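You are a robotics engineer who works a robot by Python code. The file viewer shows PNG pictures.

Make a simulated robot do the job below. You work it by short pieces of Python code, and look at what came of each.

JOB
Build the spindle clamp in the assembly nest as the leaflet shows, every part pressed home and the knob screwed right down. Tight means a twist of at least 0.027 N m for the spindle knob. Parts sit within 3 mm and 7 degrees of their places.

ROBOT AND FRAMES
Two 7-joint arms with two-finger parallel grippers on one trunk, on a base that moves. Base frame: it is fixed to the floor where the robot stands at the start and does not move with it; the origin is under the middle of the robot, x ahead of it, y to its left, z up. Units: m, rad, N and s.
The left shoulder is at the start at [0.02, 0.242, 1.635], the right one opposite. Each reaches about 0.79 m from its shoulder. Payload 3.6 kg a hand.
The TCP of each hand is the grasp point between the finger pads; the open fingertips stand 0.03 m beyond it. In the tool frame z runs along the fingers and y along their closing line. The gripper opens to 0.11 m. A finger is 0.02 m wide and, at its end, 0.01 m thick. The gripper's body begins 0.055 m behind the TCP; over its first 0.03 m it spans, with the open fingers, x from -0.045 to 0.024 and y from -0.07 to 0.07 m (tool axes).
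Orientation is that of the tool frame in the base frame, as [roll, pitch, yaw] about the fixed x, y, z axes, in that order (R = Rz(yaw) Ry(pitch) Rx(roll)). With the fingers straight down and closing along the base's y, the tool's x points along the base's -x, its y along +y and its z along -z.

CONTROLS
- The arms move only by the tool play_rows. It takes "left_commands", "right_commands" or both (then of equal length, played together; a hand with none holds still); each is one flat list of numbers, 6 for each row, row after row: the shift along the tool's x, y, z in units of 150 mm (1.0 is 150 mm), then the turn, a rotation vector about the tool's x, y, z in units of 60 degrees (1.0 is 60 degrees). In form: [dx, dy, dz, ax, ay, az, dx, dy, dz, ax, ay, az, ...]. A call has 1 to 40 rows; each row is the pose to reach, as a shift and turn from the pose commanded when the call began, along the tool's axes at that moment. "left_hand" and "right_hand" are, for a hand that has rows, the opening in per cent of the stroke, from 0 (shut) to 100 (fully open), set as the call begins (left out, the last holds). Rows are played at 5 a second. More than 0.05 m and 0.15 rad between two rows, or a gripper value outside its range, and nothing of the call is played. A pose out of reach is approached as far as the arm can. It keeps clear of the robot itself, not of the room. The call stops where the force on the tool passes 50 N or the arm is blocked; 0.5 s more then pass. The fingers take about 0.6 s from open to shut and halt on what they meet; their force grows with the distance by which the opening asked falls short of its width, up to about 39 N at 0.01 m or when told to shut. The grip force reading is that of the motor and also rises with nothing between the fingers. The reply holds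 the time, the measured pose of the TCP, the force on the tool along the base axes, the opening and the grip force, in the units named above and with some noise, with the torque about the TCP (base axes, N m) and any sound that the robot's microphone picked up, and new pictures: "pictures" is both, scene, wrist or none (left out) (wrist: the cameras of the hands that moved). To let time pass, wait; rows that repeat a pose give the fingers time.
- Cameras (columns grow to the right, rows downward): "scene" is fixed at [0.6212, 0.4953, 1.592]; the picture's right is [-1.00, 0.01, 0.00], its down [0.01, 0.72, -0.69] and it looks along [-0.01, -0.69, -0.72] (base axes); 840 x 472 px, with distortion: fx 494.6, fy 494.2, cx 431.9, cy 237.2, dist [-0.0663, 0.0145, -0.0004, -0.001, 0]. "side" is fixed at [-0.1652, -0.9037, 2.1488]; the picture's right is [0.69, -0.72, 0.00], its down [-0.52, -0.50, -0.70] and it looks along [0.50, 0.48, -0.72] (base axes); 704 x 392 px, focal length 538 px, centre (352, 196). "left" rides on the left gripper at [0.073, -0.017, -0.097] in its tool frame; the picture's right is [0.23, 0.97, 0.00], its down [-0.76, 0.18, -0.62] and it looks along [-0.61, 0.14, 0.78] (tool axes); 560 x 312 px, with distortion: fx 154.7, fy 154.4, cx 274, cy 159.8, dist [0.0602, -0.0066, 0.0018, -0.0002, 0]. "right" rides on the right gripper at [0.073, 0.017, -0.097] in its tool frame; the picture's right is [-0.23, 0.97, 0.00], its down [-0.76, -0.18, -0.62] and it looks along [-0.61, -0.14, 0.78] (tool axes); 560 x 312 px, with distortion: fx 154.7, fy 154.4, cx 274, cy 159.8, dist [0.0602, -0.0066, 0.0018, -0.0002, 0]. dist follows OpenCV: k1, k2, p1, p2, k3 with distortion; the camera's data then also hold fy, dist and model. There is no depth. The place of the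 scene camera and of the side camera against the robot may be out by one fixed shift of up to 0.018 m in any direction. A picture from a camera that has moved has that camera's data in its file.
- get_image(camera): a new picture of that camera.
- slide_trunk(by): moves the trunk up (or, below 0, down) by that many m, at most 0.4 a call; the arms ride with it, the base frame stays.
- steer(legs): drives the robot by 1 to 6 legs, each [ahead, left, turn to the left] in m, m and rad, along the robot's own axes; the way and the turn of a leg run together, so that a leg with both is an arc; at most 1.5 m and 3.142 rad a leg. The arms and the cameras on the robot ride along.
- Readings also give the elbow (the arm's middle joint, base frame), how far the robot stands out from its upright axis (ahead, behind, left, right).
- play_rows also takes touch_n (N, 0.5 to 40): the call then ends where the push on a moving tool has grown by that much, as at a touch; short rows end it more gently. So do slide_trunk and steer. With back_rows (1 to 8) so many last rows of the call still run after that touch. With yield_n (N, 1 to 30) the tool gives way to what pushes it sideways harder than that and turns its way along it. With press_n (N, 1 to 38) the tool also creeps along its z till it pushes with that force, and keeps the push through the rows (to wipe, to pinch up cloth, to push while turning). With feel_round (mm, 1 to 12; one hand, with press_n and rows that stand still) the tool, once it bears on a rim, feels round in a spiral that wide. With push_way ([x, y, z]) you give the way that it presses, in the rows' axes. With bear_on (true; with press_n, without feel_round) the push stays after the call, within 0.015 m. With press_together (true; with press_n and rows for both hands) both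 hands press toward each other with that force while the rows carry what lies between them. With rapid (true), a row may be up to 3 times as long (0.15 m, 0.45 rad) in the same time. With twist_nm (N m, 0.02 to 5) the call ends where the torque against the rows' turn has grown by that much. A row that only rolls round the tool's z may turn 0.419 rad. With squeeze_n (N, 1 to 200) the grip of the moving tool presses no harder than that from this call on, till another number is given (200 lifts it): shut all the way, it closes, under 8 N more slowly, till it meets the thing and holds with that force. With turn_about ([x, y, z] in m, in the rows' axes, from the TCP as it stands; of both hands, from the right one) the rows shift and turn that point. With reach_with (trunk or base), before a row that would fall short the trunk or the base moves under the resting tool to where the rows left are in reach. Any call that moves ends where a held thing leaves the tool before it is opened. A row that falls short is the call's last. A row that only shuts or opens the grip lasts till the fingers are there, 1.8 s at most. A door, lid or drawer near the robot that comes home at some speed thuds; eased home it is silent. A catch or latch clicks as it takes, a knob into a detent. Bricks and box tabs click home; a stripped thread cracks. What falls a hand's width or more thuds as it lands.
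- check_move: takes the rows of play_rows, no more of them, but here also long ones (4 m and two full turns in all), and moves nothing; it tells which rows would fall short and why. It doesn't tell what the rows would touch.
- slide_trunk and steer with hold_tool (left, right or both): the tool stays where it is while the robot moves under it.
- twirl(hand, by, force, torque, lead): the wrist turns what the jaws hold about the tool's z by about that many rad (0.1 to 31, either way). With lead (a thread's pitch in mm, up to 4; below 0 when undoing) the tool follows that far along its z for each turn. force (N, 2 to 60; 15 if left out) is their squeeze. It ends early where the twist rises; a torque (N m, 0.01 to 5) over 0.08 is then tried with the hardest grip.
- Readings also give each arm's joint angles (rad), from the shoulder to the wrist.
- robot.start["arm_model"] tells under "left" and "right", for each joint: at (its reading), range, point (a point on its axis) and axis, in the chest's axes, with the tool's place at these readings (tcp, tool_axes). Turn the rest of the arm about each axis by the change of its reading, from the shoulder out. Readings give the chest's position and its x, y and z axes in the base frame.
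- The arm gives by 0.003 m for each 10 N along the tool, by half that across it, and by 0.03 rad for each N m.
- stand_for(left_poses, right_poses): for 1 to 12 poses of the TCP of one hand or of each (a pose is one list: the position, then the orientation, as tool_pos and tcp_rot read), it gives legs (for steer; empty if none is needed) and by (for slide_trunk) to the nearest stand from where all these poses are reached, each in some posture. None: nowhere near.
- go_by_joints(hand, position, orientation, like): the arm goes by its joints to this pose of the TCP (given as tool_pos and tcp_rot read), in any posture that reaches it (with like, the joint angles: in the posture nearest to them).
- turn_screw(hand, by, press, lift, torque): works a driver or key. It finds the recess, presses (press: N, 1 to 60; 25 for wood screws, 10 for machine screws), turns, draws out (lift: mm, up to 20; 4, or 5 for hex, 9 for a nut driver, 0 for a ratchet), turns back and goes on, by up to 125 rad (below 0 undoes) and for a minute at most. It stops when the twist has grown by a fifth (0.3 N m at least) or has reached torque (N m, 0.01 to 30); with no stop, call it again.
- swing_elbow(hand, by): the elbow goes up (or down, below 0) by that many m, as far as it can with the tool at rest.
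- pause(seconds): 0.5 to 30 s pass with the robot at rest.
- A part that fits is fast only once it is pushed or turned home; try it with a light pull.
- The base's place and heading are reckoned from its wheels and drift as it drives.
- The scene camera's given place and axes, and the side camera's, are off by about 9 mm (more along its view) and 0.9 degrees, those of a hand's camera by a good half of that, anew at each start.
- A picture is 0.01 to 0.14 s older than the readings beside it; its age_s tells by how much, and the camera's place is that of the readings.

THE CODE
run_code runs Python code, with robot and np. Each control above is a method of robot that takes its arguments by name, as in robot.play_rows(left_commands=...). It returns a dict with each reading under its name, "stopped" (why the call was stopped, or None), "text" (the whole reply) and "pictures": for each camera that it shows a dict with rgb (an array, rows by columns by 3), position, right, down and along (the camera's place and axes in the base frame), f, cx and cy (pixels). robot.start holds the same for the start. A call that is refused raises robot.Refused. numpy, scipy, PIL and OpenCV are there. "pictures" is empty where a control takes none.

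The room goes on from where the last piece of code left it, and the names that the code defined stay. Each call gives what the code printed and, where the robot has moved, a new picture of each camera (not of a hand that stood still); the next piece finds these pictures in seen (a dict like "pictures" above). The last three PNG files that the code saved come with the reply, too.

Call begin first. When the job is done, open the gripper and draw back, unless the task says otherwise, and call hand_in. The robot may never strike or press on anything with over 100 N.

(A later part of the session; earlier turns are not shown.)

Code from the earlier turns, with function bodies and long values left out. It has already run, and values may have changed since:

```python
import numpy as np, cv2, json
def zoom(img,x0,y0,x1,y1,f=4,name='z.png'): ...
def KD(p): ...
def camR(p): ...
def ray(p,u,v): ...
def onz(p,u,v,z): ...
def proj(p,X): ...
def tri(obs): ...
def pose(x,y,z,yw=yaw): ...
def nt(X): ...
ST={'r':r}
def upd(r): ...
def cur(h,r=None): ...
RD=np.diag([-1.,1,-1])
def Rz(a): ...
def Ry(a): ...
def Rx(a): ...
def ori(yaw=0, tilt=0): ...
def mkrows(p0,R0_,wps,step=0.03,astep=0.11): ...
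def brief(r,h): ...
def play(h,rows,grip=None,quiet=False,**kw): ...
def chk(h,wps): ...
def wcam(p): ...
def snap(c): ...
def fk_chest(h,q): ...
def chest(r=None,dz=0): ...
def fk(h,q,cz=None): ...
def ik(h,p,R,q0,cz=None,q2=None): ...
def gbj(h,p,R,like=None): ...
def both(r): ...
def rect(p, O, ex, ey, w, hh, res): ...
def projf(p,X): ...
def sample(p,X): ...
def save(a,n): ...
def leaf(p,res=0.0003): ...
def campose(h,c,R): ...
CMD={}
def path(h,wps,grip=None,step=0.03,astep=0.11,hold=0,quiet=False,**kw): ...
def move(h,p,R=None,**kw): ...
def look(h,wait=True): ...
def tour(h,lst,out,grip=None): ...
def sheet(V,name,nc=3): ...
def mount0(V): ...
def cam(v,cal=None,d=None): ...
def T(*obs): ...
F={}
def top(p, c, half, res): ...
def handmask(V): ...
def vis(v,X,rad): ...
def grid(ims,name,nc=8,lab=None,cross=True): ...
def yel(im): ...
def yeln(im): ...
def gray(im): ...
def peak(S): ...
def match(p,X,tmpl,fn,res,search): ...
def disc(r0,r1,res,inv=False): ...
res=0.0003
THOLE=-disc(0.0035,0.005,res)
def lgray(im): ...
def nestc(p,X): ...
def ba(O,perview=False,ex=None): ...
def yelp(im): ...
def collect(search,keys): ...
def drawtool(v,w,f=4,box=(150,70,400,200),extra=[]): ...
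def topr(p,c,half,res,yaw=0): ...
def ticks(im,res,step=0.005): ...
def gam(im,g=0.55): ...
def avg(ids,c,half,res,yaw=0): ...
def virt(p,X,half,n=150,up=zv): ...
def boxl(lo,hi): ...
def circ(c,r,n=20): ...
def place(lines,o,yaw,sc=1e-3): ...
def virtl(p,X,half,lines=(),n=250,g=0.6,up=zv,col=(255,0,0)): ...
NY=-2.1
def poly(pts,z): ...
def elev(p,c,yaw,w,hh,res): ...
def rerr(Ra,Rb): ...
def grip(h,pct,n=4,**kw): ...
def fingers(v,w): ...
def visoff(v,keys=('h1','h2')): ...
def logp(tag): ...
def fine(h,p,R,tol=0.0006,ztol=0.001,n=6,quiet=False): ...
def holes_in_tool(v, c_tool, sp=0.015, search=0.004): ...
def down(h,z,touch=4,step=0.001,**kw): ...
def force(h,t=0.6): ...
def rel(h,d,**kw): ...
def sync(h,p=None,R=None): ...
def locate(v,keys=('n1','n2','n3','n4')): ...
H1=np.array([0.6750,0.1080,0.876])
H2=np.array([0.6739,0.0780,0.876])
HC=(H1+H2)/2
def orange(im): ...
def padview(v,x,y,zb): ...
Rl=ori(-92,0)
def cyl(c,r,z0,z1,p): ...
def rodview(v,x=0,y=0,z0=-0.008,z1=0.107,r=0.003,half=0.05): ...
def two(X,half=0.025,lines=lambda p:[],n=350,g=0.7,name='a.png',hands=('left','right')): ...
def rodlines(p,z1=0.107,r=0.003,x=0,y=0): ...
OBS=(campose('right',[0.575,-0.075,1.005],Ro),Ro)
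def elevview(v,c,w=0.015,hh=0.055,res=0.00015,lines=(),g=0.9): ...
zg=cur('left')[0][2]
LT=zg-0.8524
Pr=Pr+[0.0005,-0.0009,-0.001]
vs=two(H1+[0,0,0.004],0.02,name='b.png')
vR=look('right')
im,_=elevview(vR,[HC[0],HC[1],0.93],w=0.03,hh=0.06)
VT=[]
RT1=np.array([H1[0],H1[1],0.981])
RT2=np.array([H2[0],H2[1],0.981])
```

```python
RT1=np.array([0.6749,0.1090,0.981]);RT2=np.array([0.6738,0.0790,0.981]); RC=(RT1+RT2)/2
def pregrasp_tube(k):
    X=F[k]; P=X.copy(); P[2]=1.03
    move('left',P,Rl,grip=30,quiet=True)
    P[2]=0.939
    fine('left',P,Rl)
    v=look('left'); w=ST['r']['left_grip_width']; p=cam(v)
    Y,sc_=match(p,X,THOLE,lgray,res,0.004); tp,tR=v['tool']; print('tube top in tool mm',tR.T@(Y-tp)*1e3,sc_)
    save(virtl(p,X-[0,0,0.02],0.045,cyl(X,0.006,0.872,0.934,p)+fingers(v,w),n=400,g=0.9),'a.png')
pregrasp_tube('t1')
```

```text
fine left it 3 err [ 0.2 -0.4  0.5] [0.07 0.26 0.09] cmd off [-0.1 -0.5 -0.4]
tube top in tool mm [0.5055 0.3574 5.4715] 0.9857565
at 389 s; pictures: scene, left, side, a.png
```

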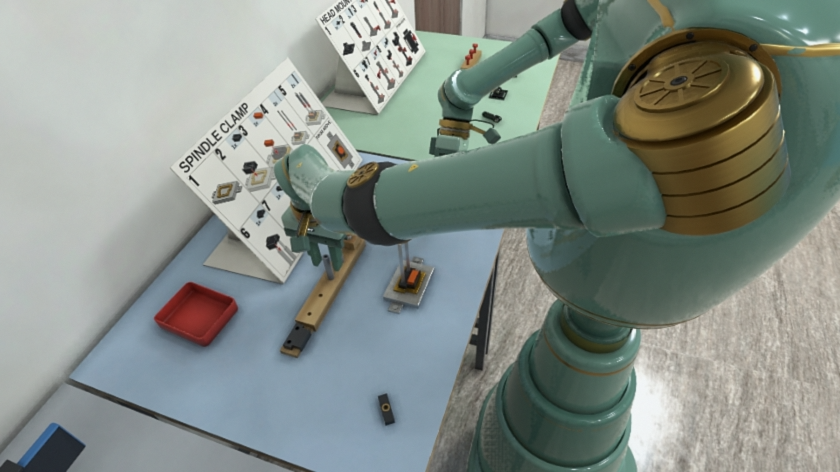

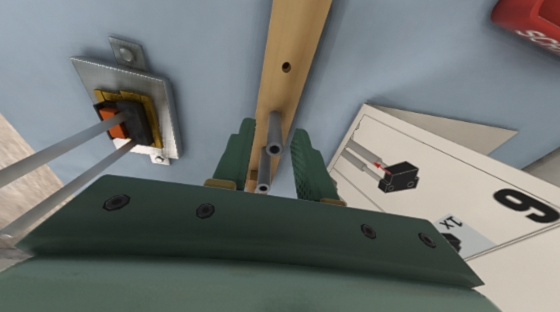

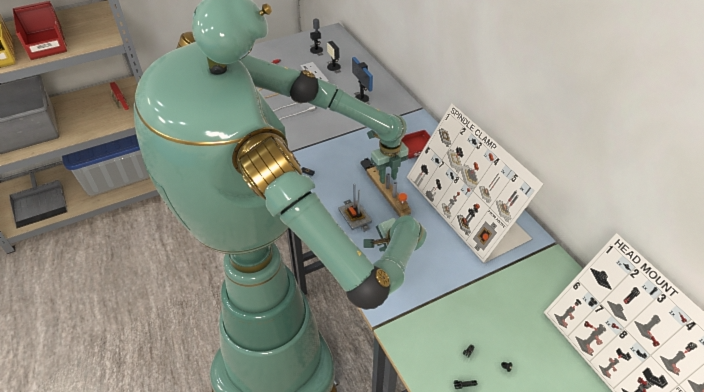

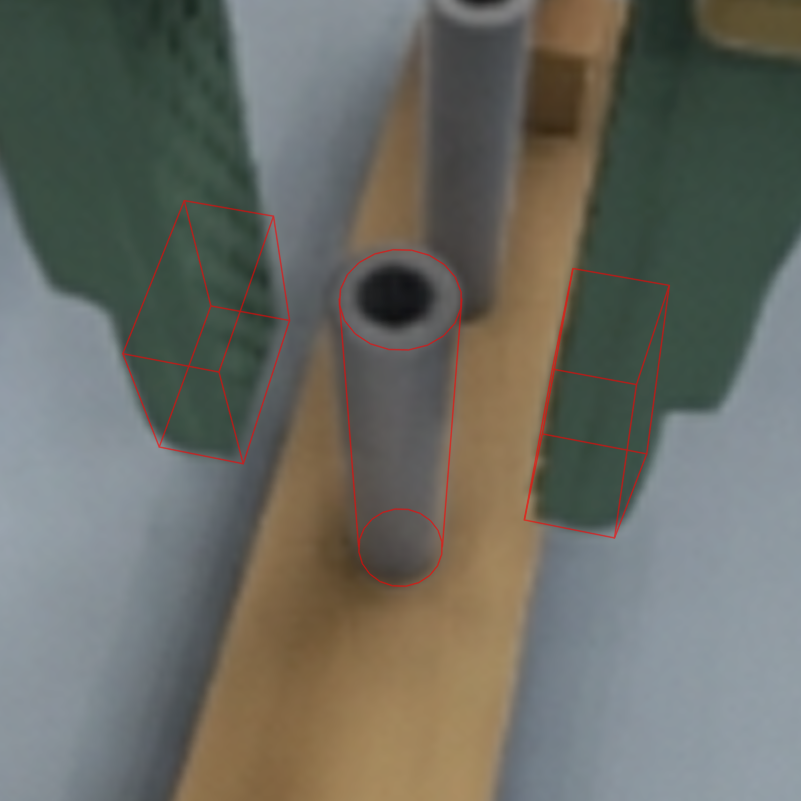

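```python
r=grip('left',0,n=5); force('left'); zg=cur('left')[0][2]
r=rel('left',[0,0,0.06],step=0.003,touch_n=12)
if not r['stopped']:
    P=CMD['left'][0].copy(); P[2]=1.095
    path('left',[(P,Rl),(np.array([RT2[0],RT2[1],1.095]),Rl)],quiet=True)
    fine('left',[RT2[0],RT2[1],1.080],Rl)
    Ro=Rx(38)@RD
    OBS2=(campose('right',[0.57,-0.06,1.04],Ro),Ro); print(OBS2[0])
    move('right',OBS2[0],OBS2[1])
    vs=two(RT2+[0,0,0.005],0.025,lambda p:rodlines(p,zg-0.853,0.006)+circ(RT1,0.003)+circ(RT2,0.003))
    im,_=elevview(vs[1],[RT2[0],RT2[1],1.01],w=0.03,hh=0.06); save(im,'b.png')
```

```text
left p [0.8161 0.1323 0.9391] rpy [  0.15   0.23 -91.91] F [-0.8 -0.4  0.8] T [-0.013 -0.025  0.   ] w 0.0117 gf 38.7 elb [0.61 0.3  1.25] stop None
   err mm [ 0.4 -0.4  0.5]
F [ 0.26 -0.28  0.2 ] T [ 0.023  0.028 -0.01 ] p [0.8162 0.1324 0.9391]
left p [0.8164 0.1329 0.9979] rpy [  0.15   0.23 -91.91] F [ 0.1 -0.1  0. ] T [-0.003  0.01  -0.02 ] w 0.0117 gf 39.6 elb [0.62 0.33 1.27] stop None
   err mm [ 0.7  0.2 -0.7]
fine left it 3 err [-0.1 -0.3 -0.2] [0.   0.03 0.09] cmd off [-0.2  0.4 -0.1]
[ 0.643  -0.0137  0.9531]
right p [ 0.643  -0.0125  0.9504] rpy [38.08  0.06 -0.06] F [-0.1 -0.   0.4] T [ 0.031 -0.033  0.01 ] w 0.0065 gf 0.0 elb [ 0.45 -0.33  1.19] stop None
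   err mm [-0.   1.2 -2.7]
at 403 s; pictures: scene, right, left, side, a.png, b.png
```

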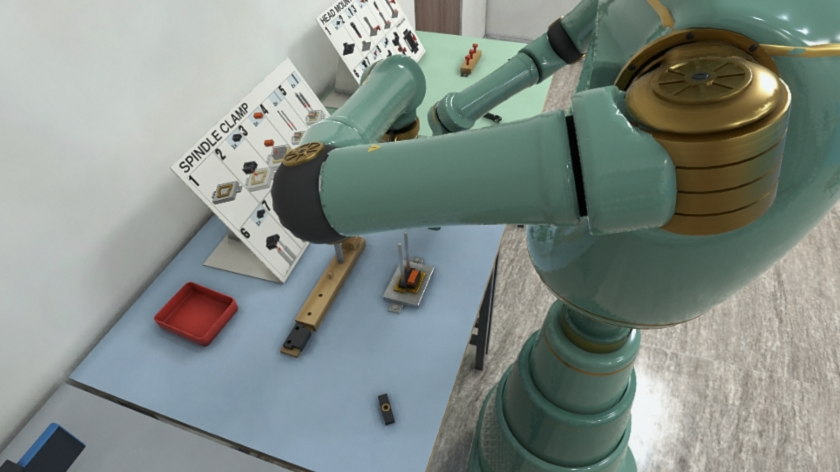

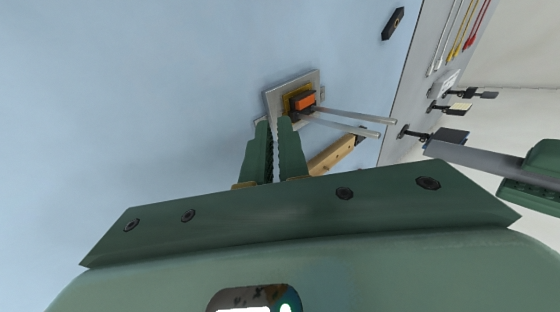

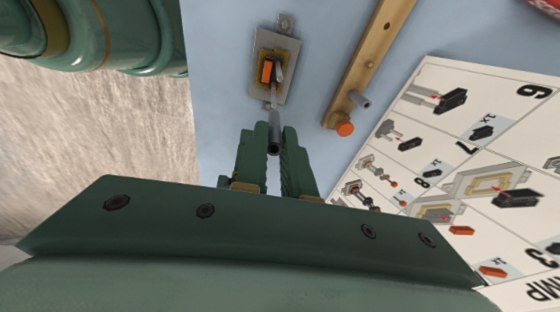

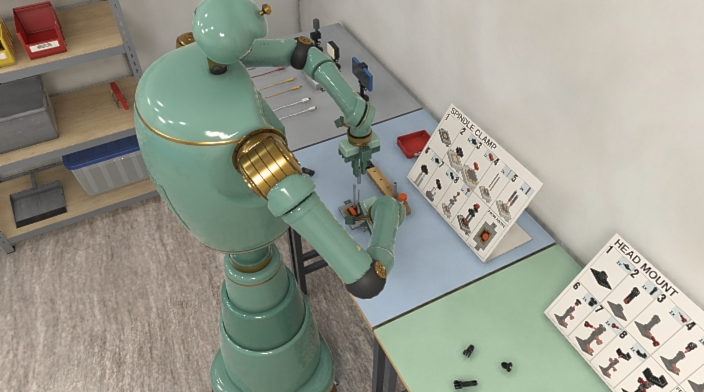

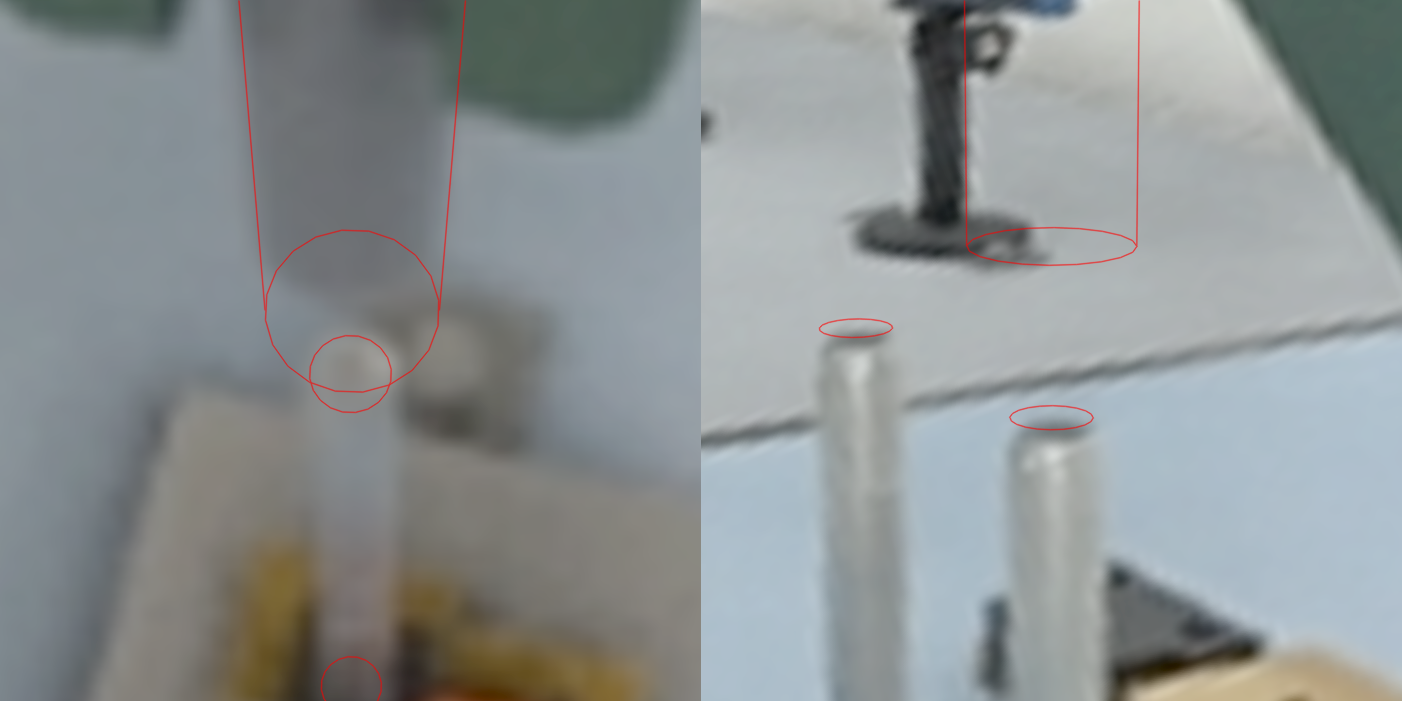

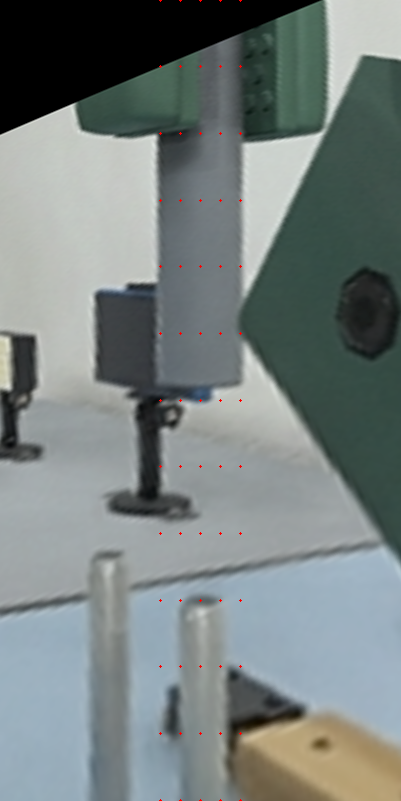

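```python
LT=0.067
move('right',OBS2[0]+[0,-0.03,-0.01],OBS2[1],quiet=True)
fine('left',[RT2[0]+0.0002,RT2[1]-0.0002,0.980+LT+0.004],Rl)
vs=two(RT2+[0,0,0.002],0.02,lambda p:rodlines(p,LT,0.006)+circ(RT1,0.003)+circ(RT2,0.003))
```

```text
fine left it 1 err [-0.2 -0.3  0.7] [0.   0.03 0.09] cmd off [ 0.2  0.  -0.3]
at 406 s; pictures: scene, right, left, side, a.png
```

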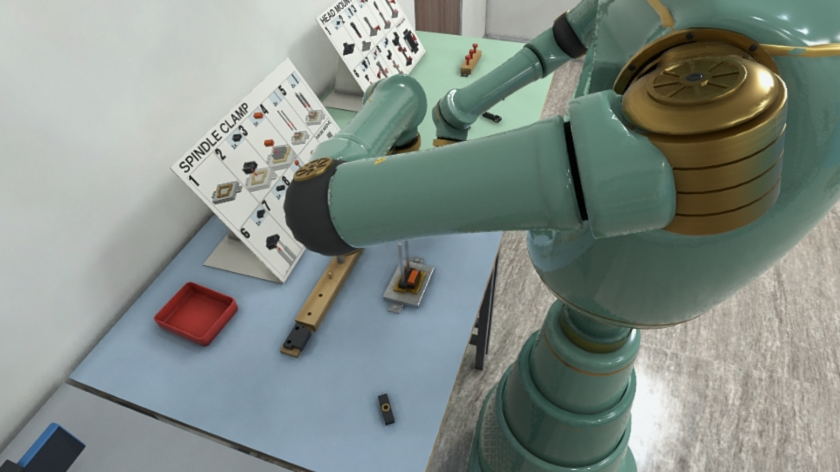

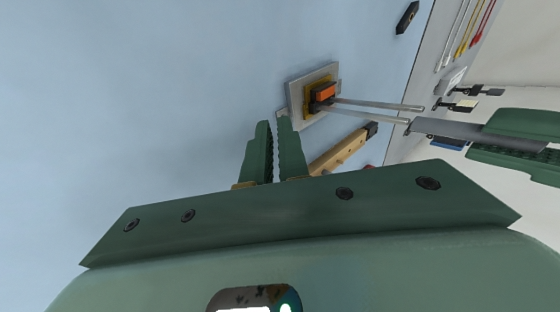

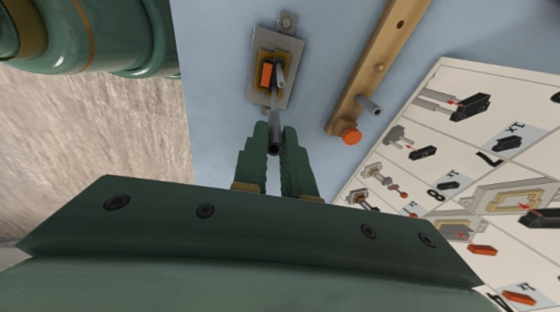

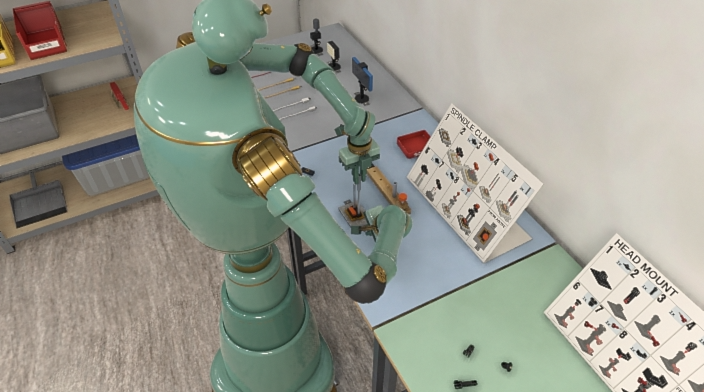

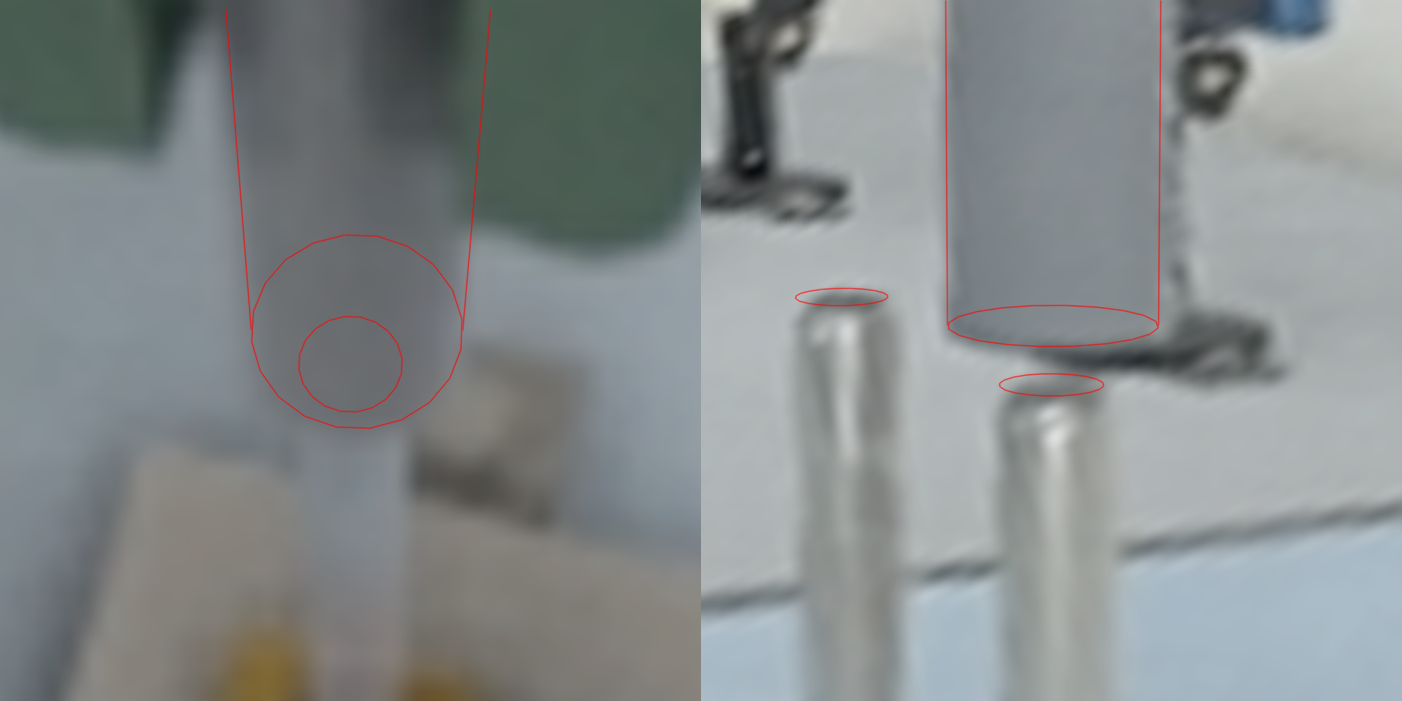

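```python
r=down('left',0.980+LT-0.018,3); force('left'); print('bottom z',cur('left')[0][2]-LT)
vs=two(RT2+[0,0,-0.008],0.03)
```

```text
left p [0.6735 0.0775 1.0286] rpy [ -0.03   0.   -91.91] F [-1.   0.3  1.3] T [-0.013 -0.025 -0.02 ] w 0.0117 gf 39.3 elb [0.63 0.36 1.28] stop None
   err mm [-0.7 -1.3 -0.4]
F [-0.07 -0.06  0.04] T [-0.033 -0.031 -0.04 ] p [0.6735 0.0775 1.0287]
bottom z 0.9617
at 412 s; pictures: scene, left, side, a.png
```

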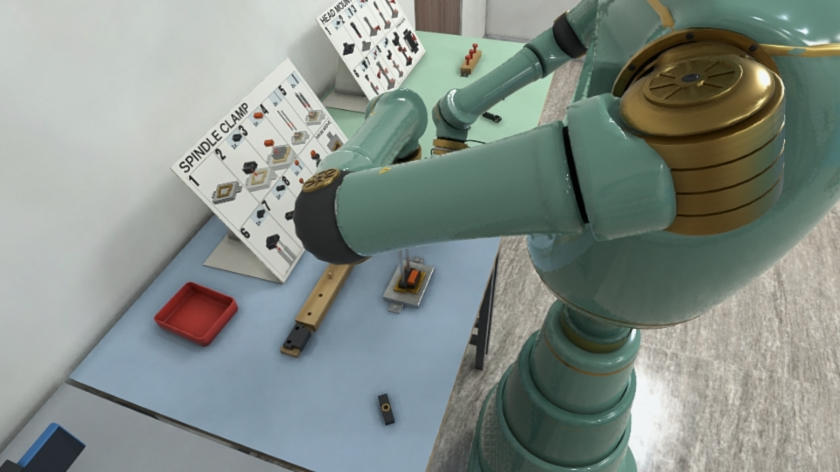

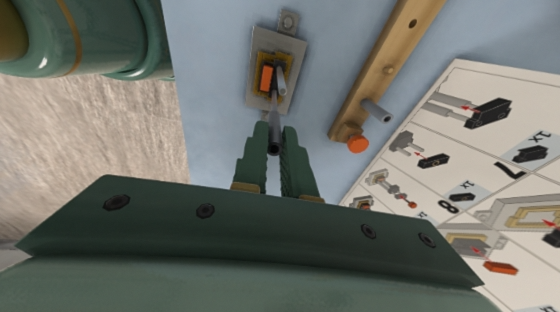

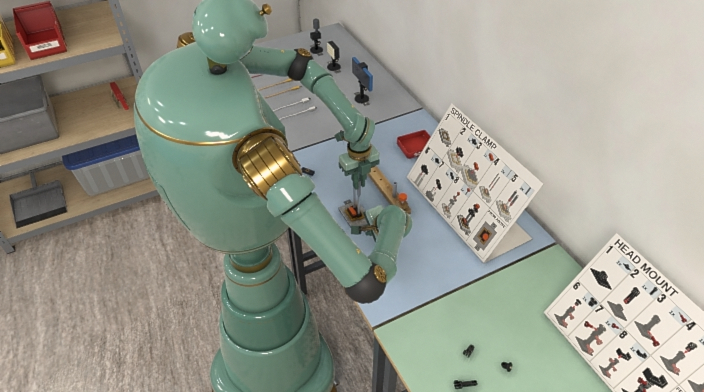

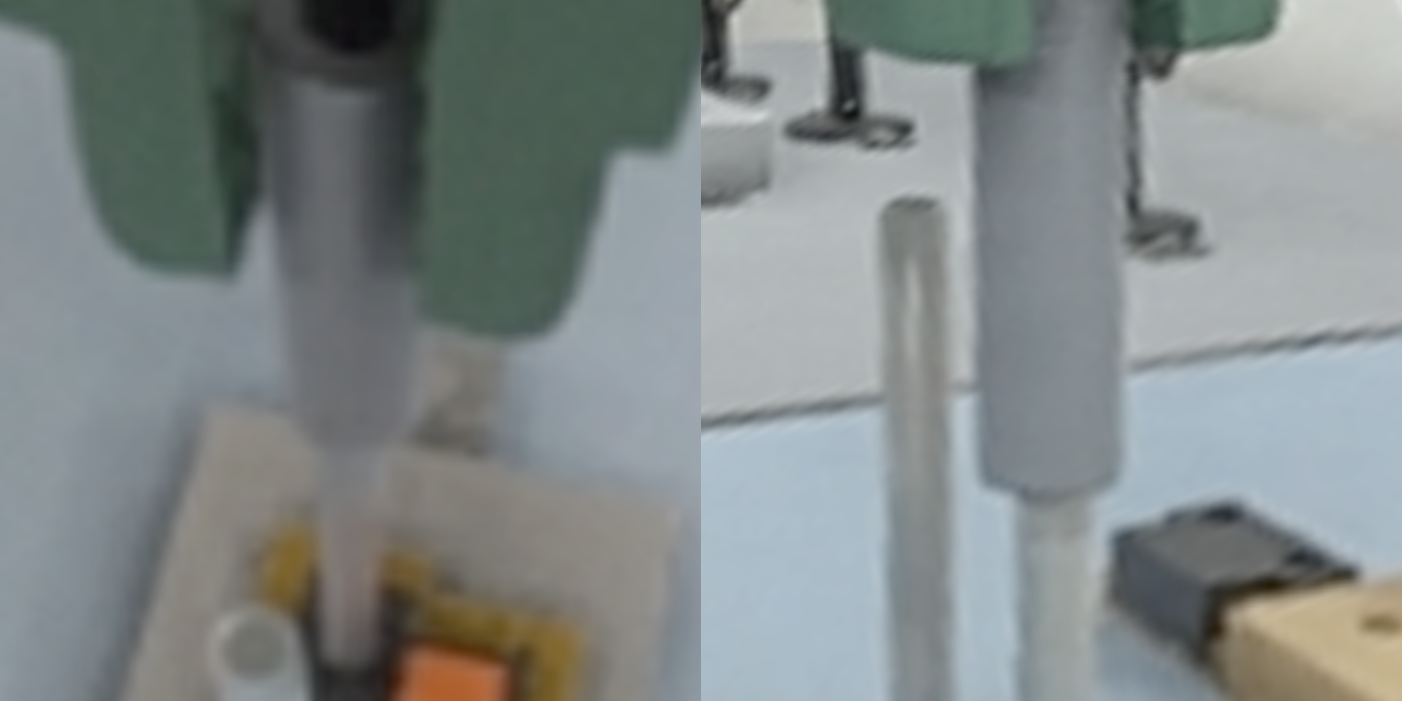

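```python
move('right',OBS2[0]+[0,-0.07,-0.02],OBS2[1],quiet=True)
r=move('left',[H2[0],H2[1]+0.0004,0.955],Rl,step=0.003,touch_n=6); force('left')
if not r['stopped']:
    r=down('left',0.938,4); force('left')
print('bottom z',cur('left')[0][2]-LT)
vs=two(H2+[0,0,0.03],0.06)
```

```text
left p [0.6733 0.0786 0.9553] rpy [ -0.03   0.   -91.79] F [ 0.1 -0.5 -0.1] T [ 0.016  0.015 -0.01 ] w 0.0117 gf 38.8 elb [0.61 0.34 1.24] stop None
   err mm [-0.6  0.2  0.3]
F [ 0.16 -0.23 -0.34] T [-0.007 -0.012  0.02 ] p [0.6733 0.0786 0.9554]
left p [0.6741 0.0784 0.942 ] rpy [ -0.03   0.   -91.91] F [ 0.4 -0.5  2.9] T [-0.027  0.055  0.06 ] w 0.0117 gf 38.5 elb [0.6  0.34 1.23] stop stopped in row 14 (left hand): the force on the tool changed by as much as was asked; the commanded pose now lies on the row's line, as far along as the tool got
    ["stopped in row 14 (left hand): the force on the tool changed by as much as was asked; the commanded pose now lies on the row's line, as far along as the tool got"]
F [-0.36 -0.81  2.39] T [-0.076  0.009  0.   ] p [0.6741 0.0785 0.942 ]
bottom z 0.875
at 424 s; pictures: scene, right, left, side, a.png
```

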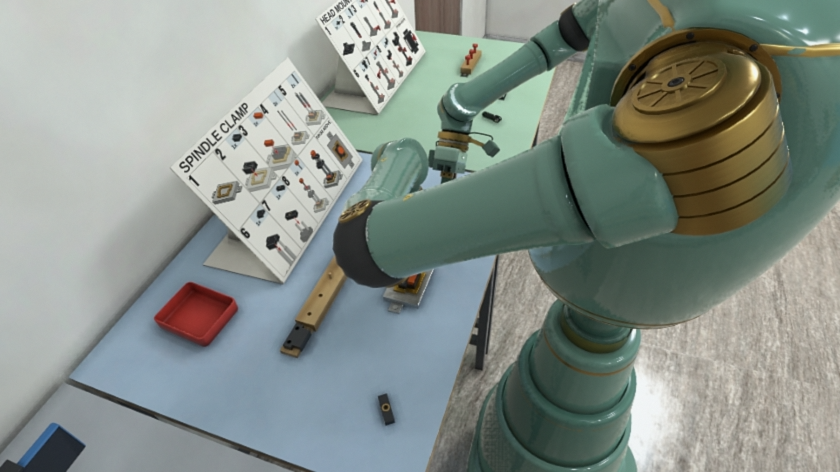

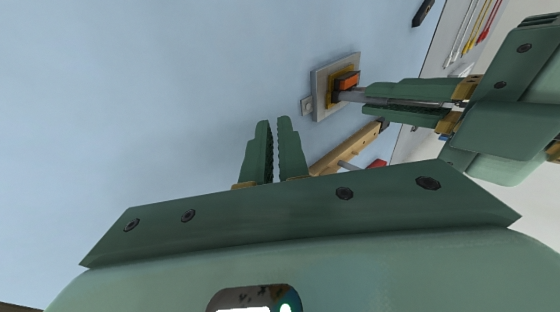

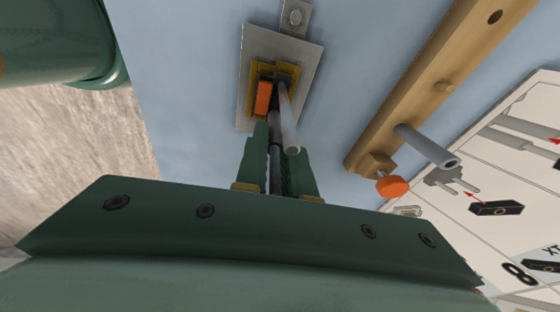

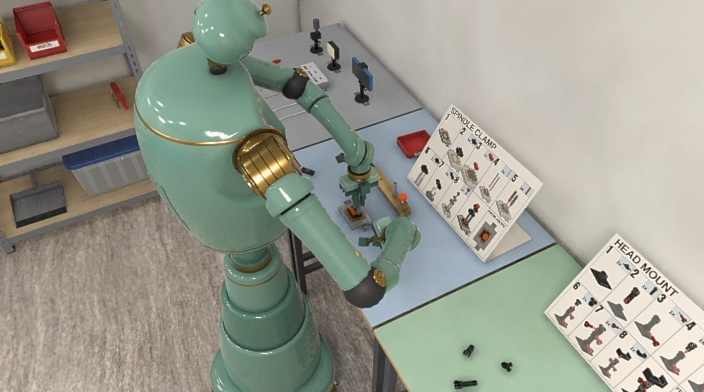

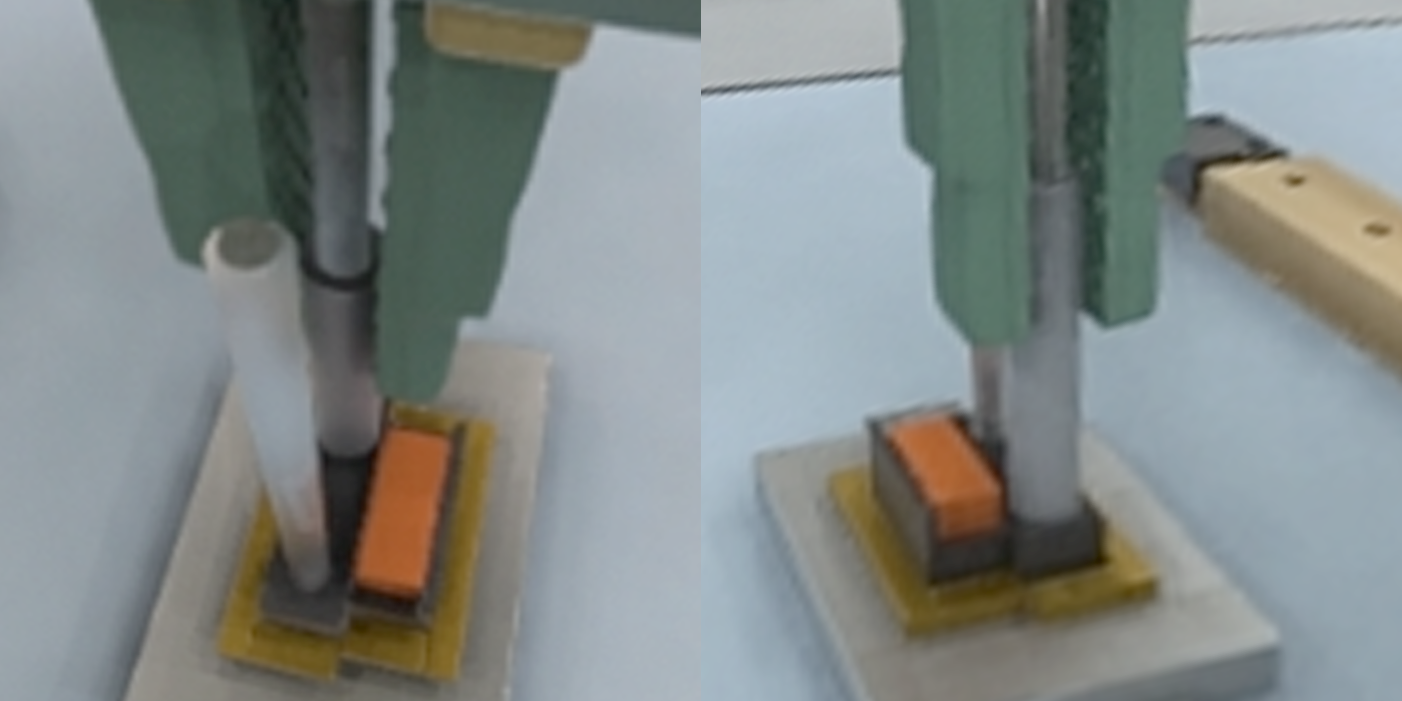

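```python
r=move('left',CMD['left'][0],hold=10,press_n=15); force('left')
```

```text
left p [0.6741 0.0783 0.9419] rpy [  0.15   0.11 -91.91] F [-0.7  0.6 16.9] T [0.157 0.068 0.01 ] w 0.0117 gf 38.9 elb [0.61 0.34 1.23] stop None
F [-0.87  0.86 16.39] T [ 0.107  0.095 -0.01 ] p [0.6741 0.0783 0.9419]
at 427 s; pictures: scene, side
```

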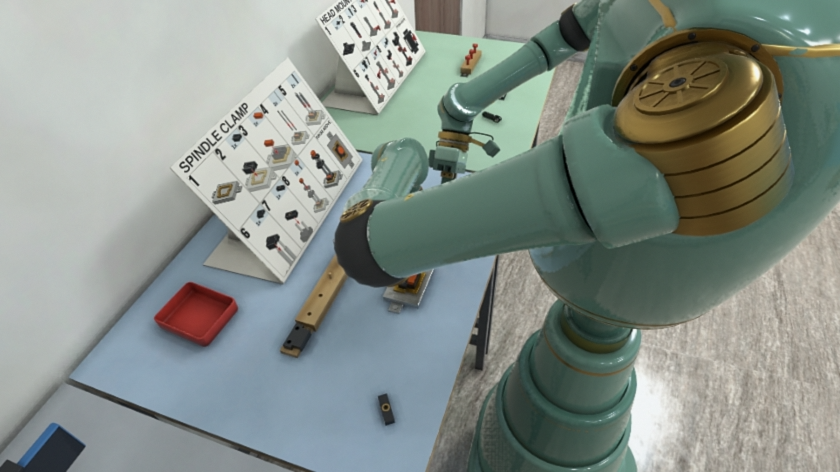

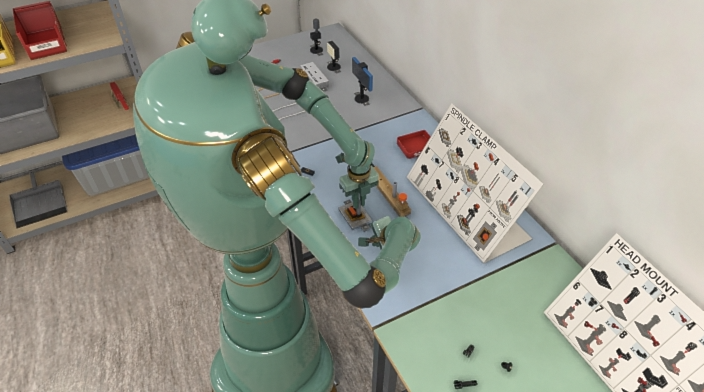

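```python
rel('left',[0,0,0.0065],hold=1,quiet=True); f=force('left')
for i in range(3):
    if f[2]<-2: break
    rel('left',[0,0,0.0012],hold=1,quiet=True); f=force('left')
vs=two(H2+[0,0,0.005],0.025)
```

```text
F [ 1.92 -2.54 -0.84] T [-0.093 -0.038  0.01 ] p [0.6741 0.0788 0.9424]
F [ 0.91 -2.37 -0.85] T [-0.059  0.024  0.01 ] p [0.6744 0.0778 0.946 ]
F [ 2.11 -2.98 -1.15] T [-0.078 -0.055  0.01 ] p [0.6741 0.0789 0.9465]
F [ 2.39 -2.83 -1.37] T [-0.09  -0.048  0.01 ] p [0.674  0.079  0.9469]
at 433 s; pictures: scene, left, side, a.png
```

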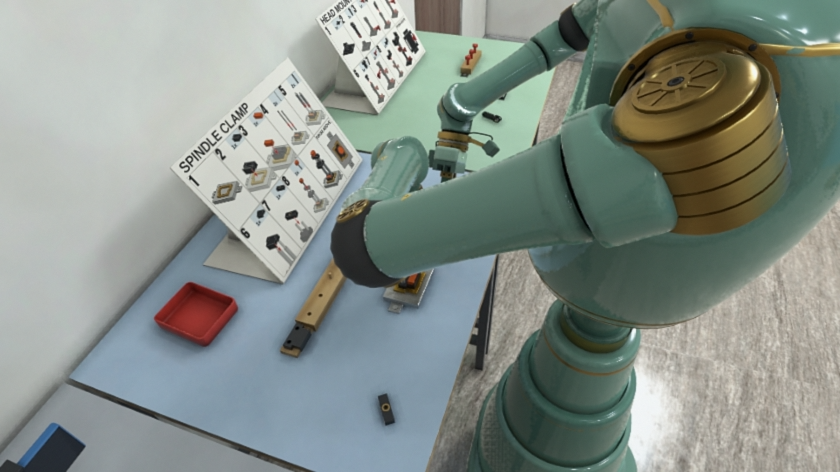

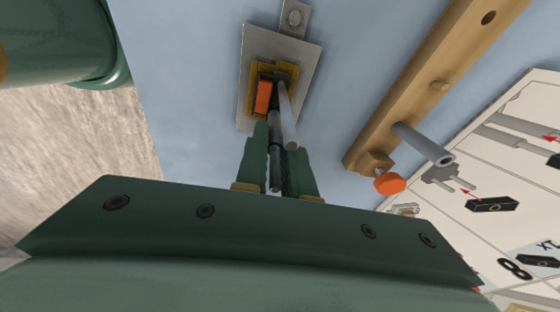

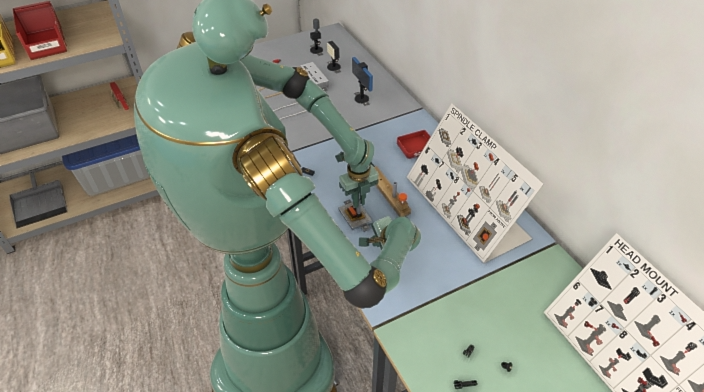

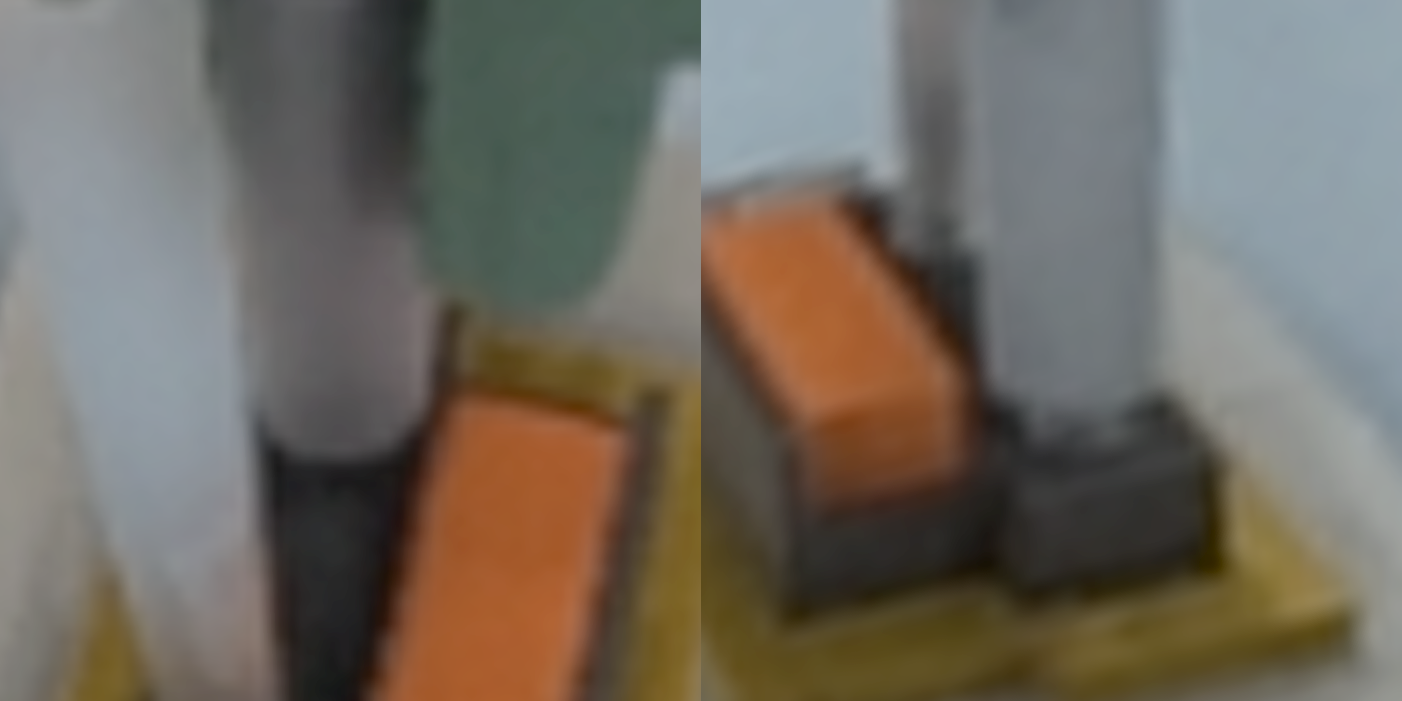

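```python
r=move('left',CMD['left'][0]+[0.0004,-0.0006,-0.010],step=0.001,touch_n=5)
r=move('left',CMD['left'][0],hold=14,press_n=28); force('left')
rel('left',[0,0,0.008],hold=1,step=0.003,quiet=True); f=force('left')
grip('left',30,n=3)
vs=two(H2+[0,0,0.005],0.025)
r=rel('left',[0,0,0.09],step=0.01,touch_n=6)
```

```text
left p [0.6741 0.0783 0.9428] rpy [  0.03   0.   -91.85] F [ 0.1 -0.2  1. ] T [0.004 0.022 0.03 ] w 0.0117 gf 39.1 elb [0.6  0.34 1.24] stop stopped in row 9 (left hand): the force on the tool changed by as much as was asked; the commanded pose now lies on the row's line, as far along as the tool got
    ["stopped in row 9 (left hand): the force on the tool changed by as much as was asked; the commanded pose now lies on the row's line, as far along as the tool got"]
left p [0.6743 0.0783 0.9427] rpy [  0.09   0.23 -92.08] F [-3.1  4.4 29. ] T [0.247 0.116 0.03 ] w 0.0117 gf 38.7 elb [0.6  0.34 1.23] stop None
F [-2.27  3.54 28.74] T [ 0.247  0.116 -0.01 ] p [0.6743 0.0783 0.9427]
F [-0.64 -0.4   7.45] T [ 0.012 -0.007  0.   ] p [0.6743 0.0785 0.9427]
left p [0.6746 0.0771 0.9425] rpy [ -0.15   0.06 -91.97] F [ 0.5 -0.4  0.5] T [-0.007 -0.012  0.01 ] w 0.0325 gf 0.0 elb [0.6  0.34 1.24] stop None
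   err mm [ 0.3 -1.1 -8.2]
left p [0.6748 0.0786 1.0286] rpy [ -0.03   0.06 -91.97] F [-0.2 -0.5 -0.5] T [-0.006  0.019  0.   ] w 0.0325 gf 0.1 elb [0.63 0.36 1.28] stop None
   err mm [  0.5   0.4 -12.1]
at 447 s; pictures: scene, left, side, a.png
```

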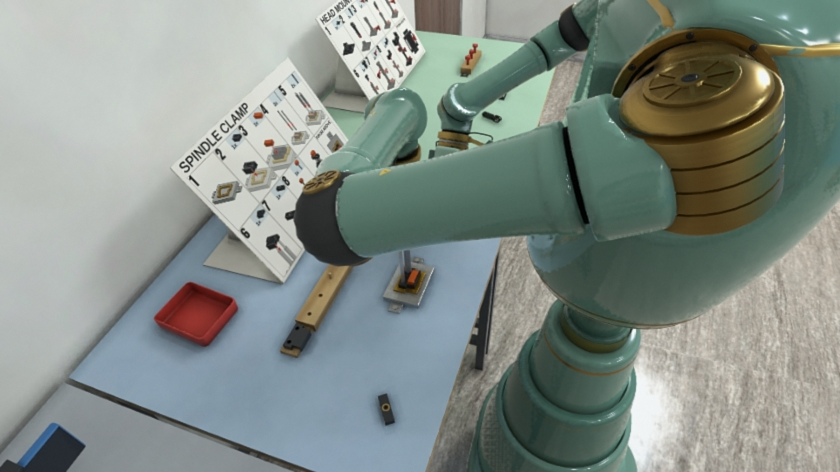

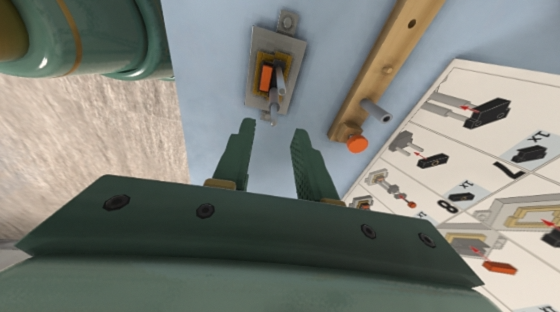

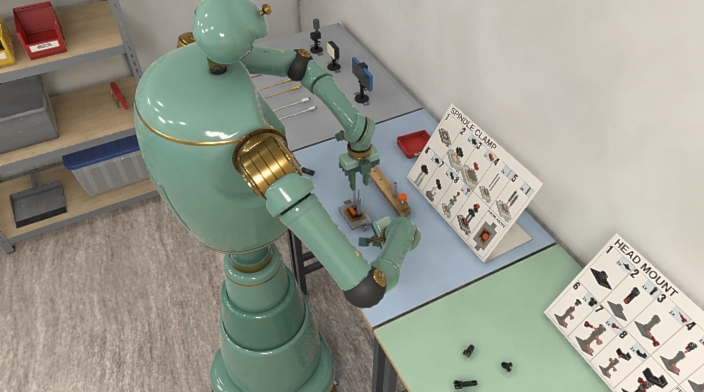

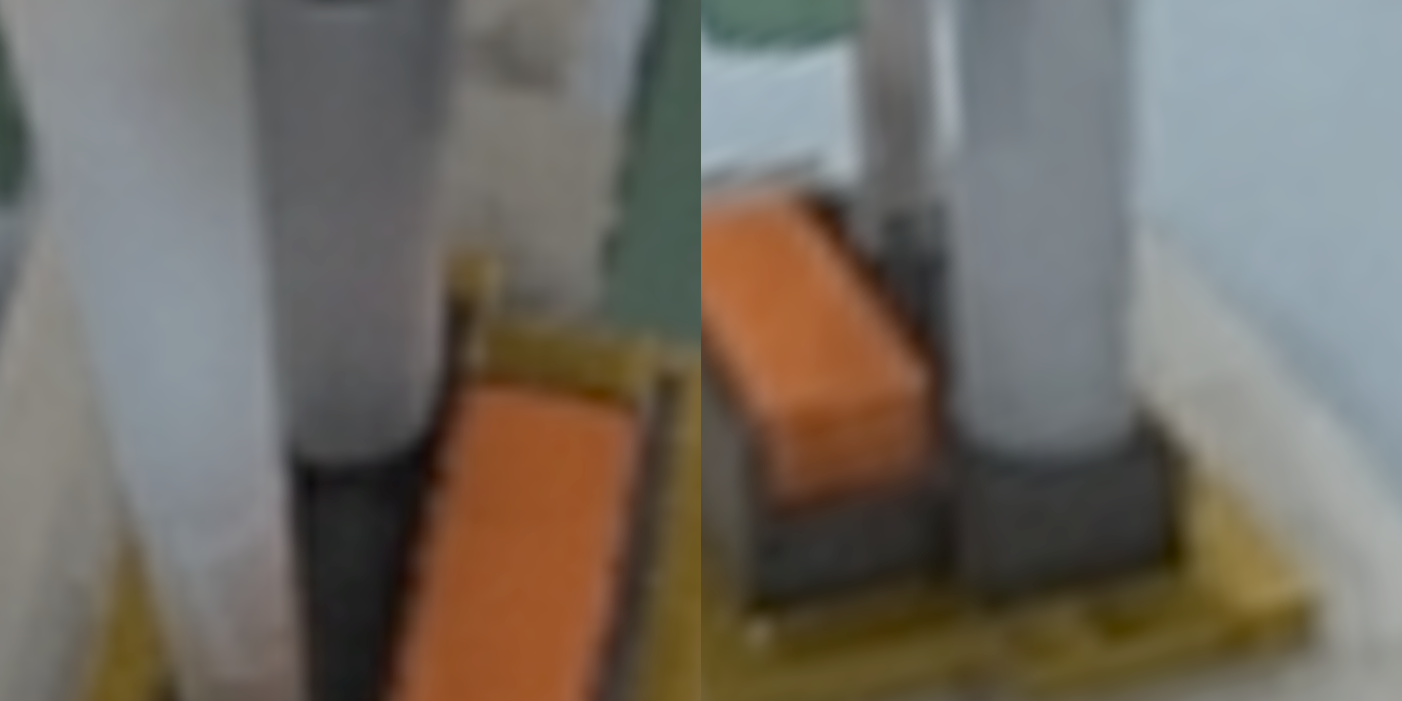

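```python
sync('left',[0.69,0.085,1.045],Rl)
pregrasp_tube('t2')
r=grip('left',0,n=5); force('left'); zg=cur('left')[0][2]; LT=zg-0.872
r=rel('left',[0,0,0.05],step=0.003,touch_n=12)
if not r['stopped']:
    P=CMD['left'][0].copy(); P[2]=1.075
    path('left',[(P,Rl),(np.array([RT1[0],RT1[1],1.075]),Rl)],quiet=True)
    move('right',OBS2[0]+[0,-0.02,-0.01],OBS2[1],quiet=True)
    fine('left',[RT1[0]+0.0002,RT1[1]-0.0002,0.980+LT+0.004],Rl)
    vs=two(RT1+[0,0,0.002],0.02,lambda p:rodlines(p,LT,0.006)+circ(RT1,0.003)+circ(RT2,0.003),name='b.png')
```

```text
fine left it 5 err [-1.5  0.3  1. ] [0.06 0.03 0.09] cmd off [ 0.7 -0.5 -0.5]
tube top in tool mm [-0.4429  1.1205  5.9306] 0.98877764
left p [0.8131 0.0887 0.9372] rpy [  0.09   0.06 -91.91] F [ 0.6 -0.2 -0.2] T [ 0.013  0.025 -0.01 ] w 0.0118 gf 38.4 elb [0.59 0.22 1.26] stop None
   err mm [-1.9  1.1 -1.3]
F [0.05 0.13 0.16] T [-0.001 -0.032  0.   ] p [0.8131 0.0887 0.9372]
left p [0.8146 0.0884 0.9882] rpy [ -0.03   0.06 -91.91] F [-0.1 -0.3 -0.5] T [-0.006  0.019  0.02 ] w 0.0118 gf 39.1 elb [0.61 0.28 1.27] stop None
   err mm [-0.5  0.8 -0.3]
fine left it 5 err [ 0.6 -0.5  2.5] [0.06 0.03 0.21] cmd off [0.2 0.4 0.6]
at 472 s; pictures: scene, right, left, side, a.png, b.png
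```

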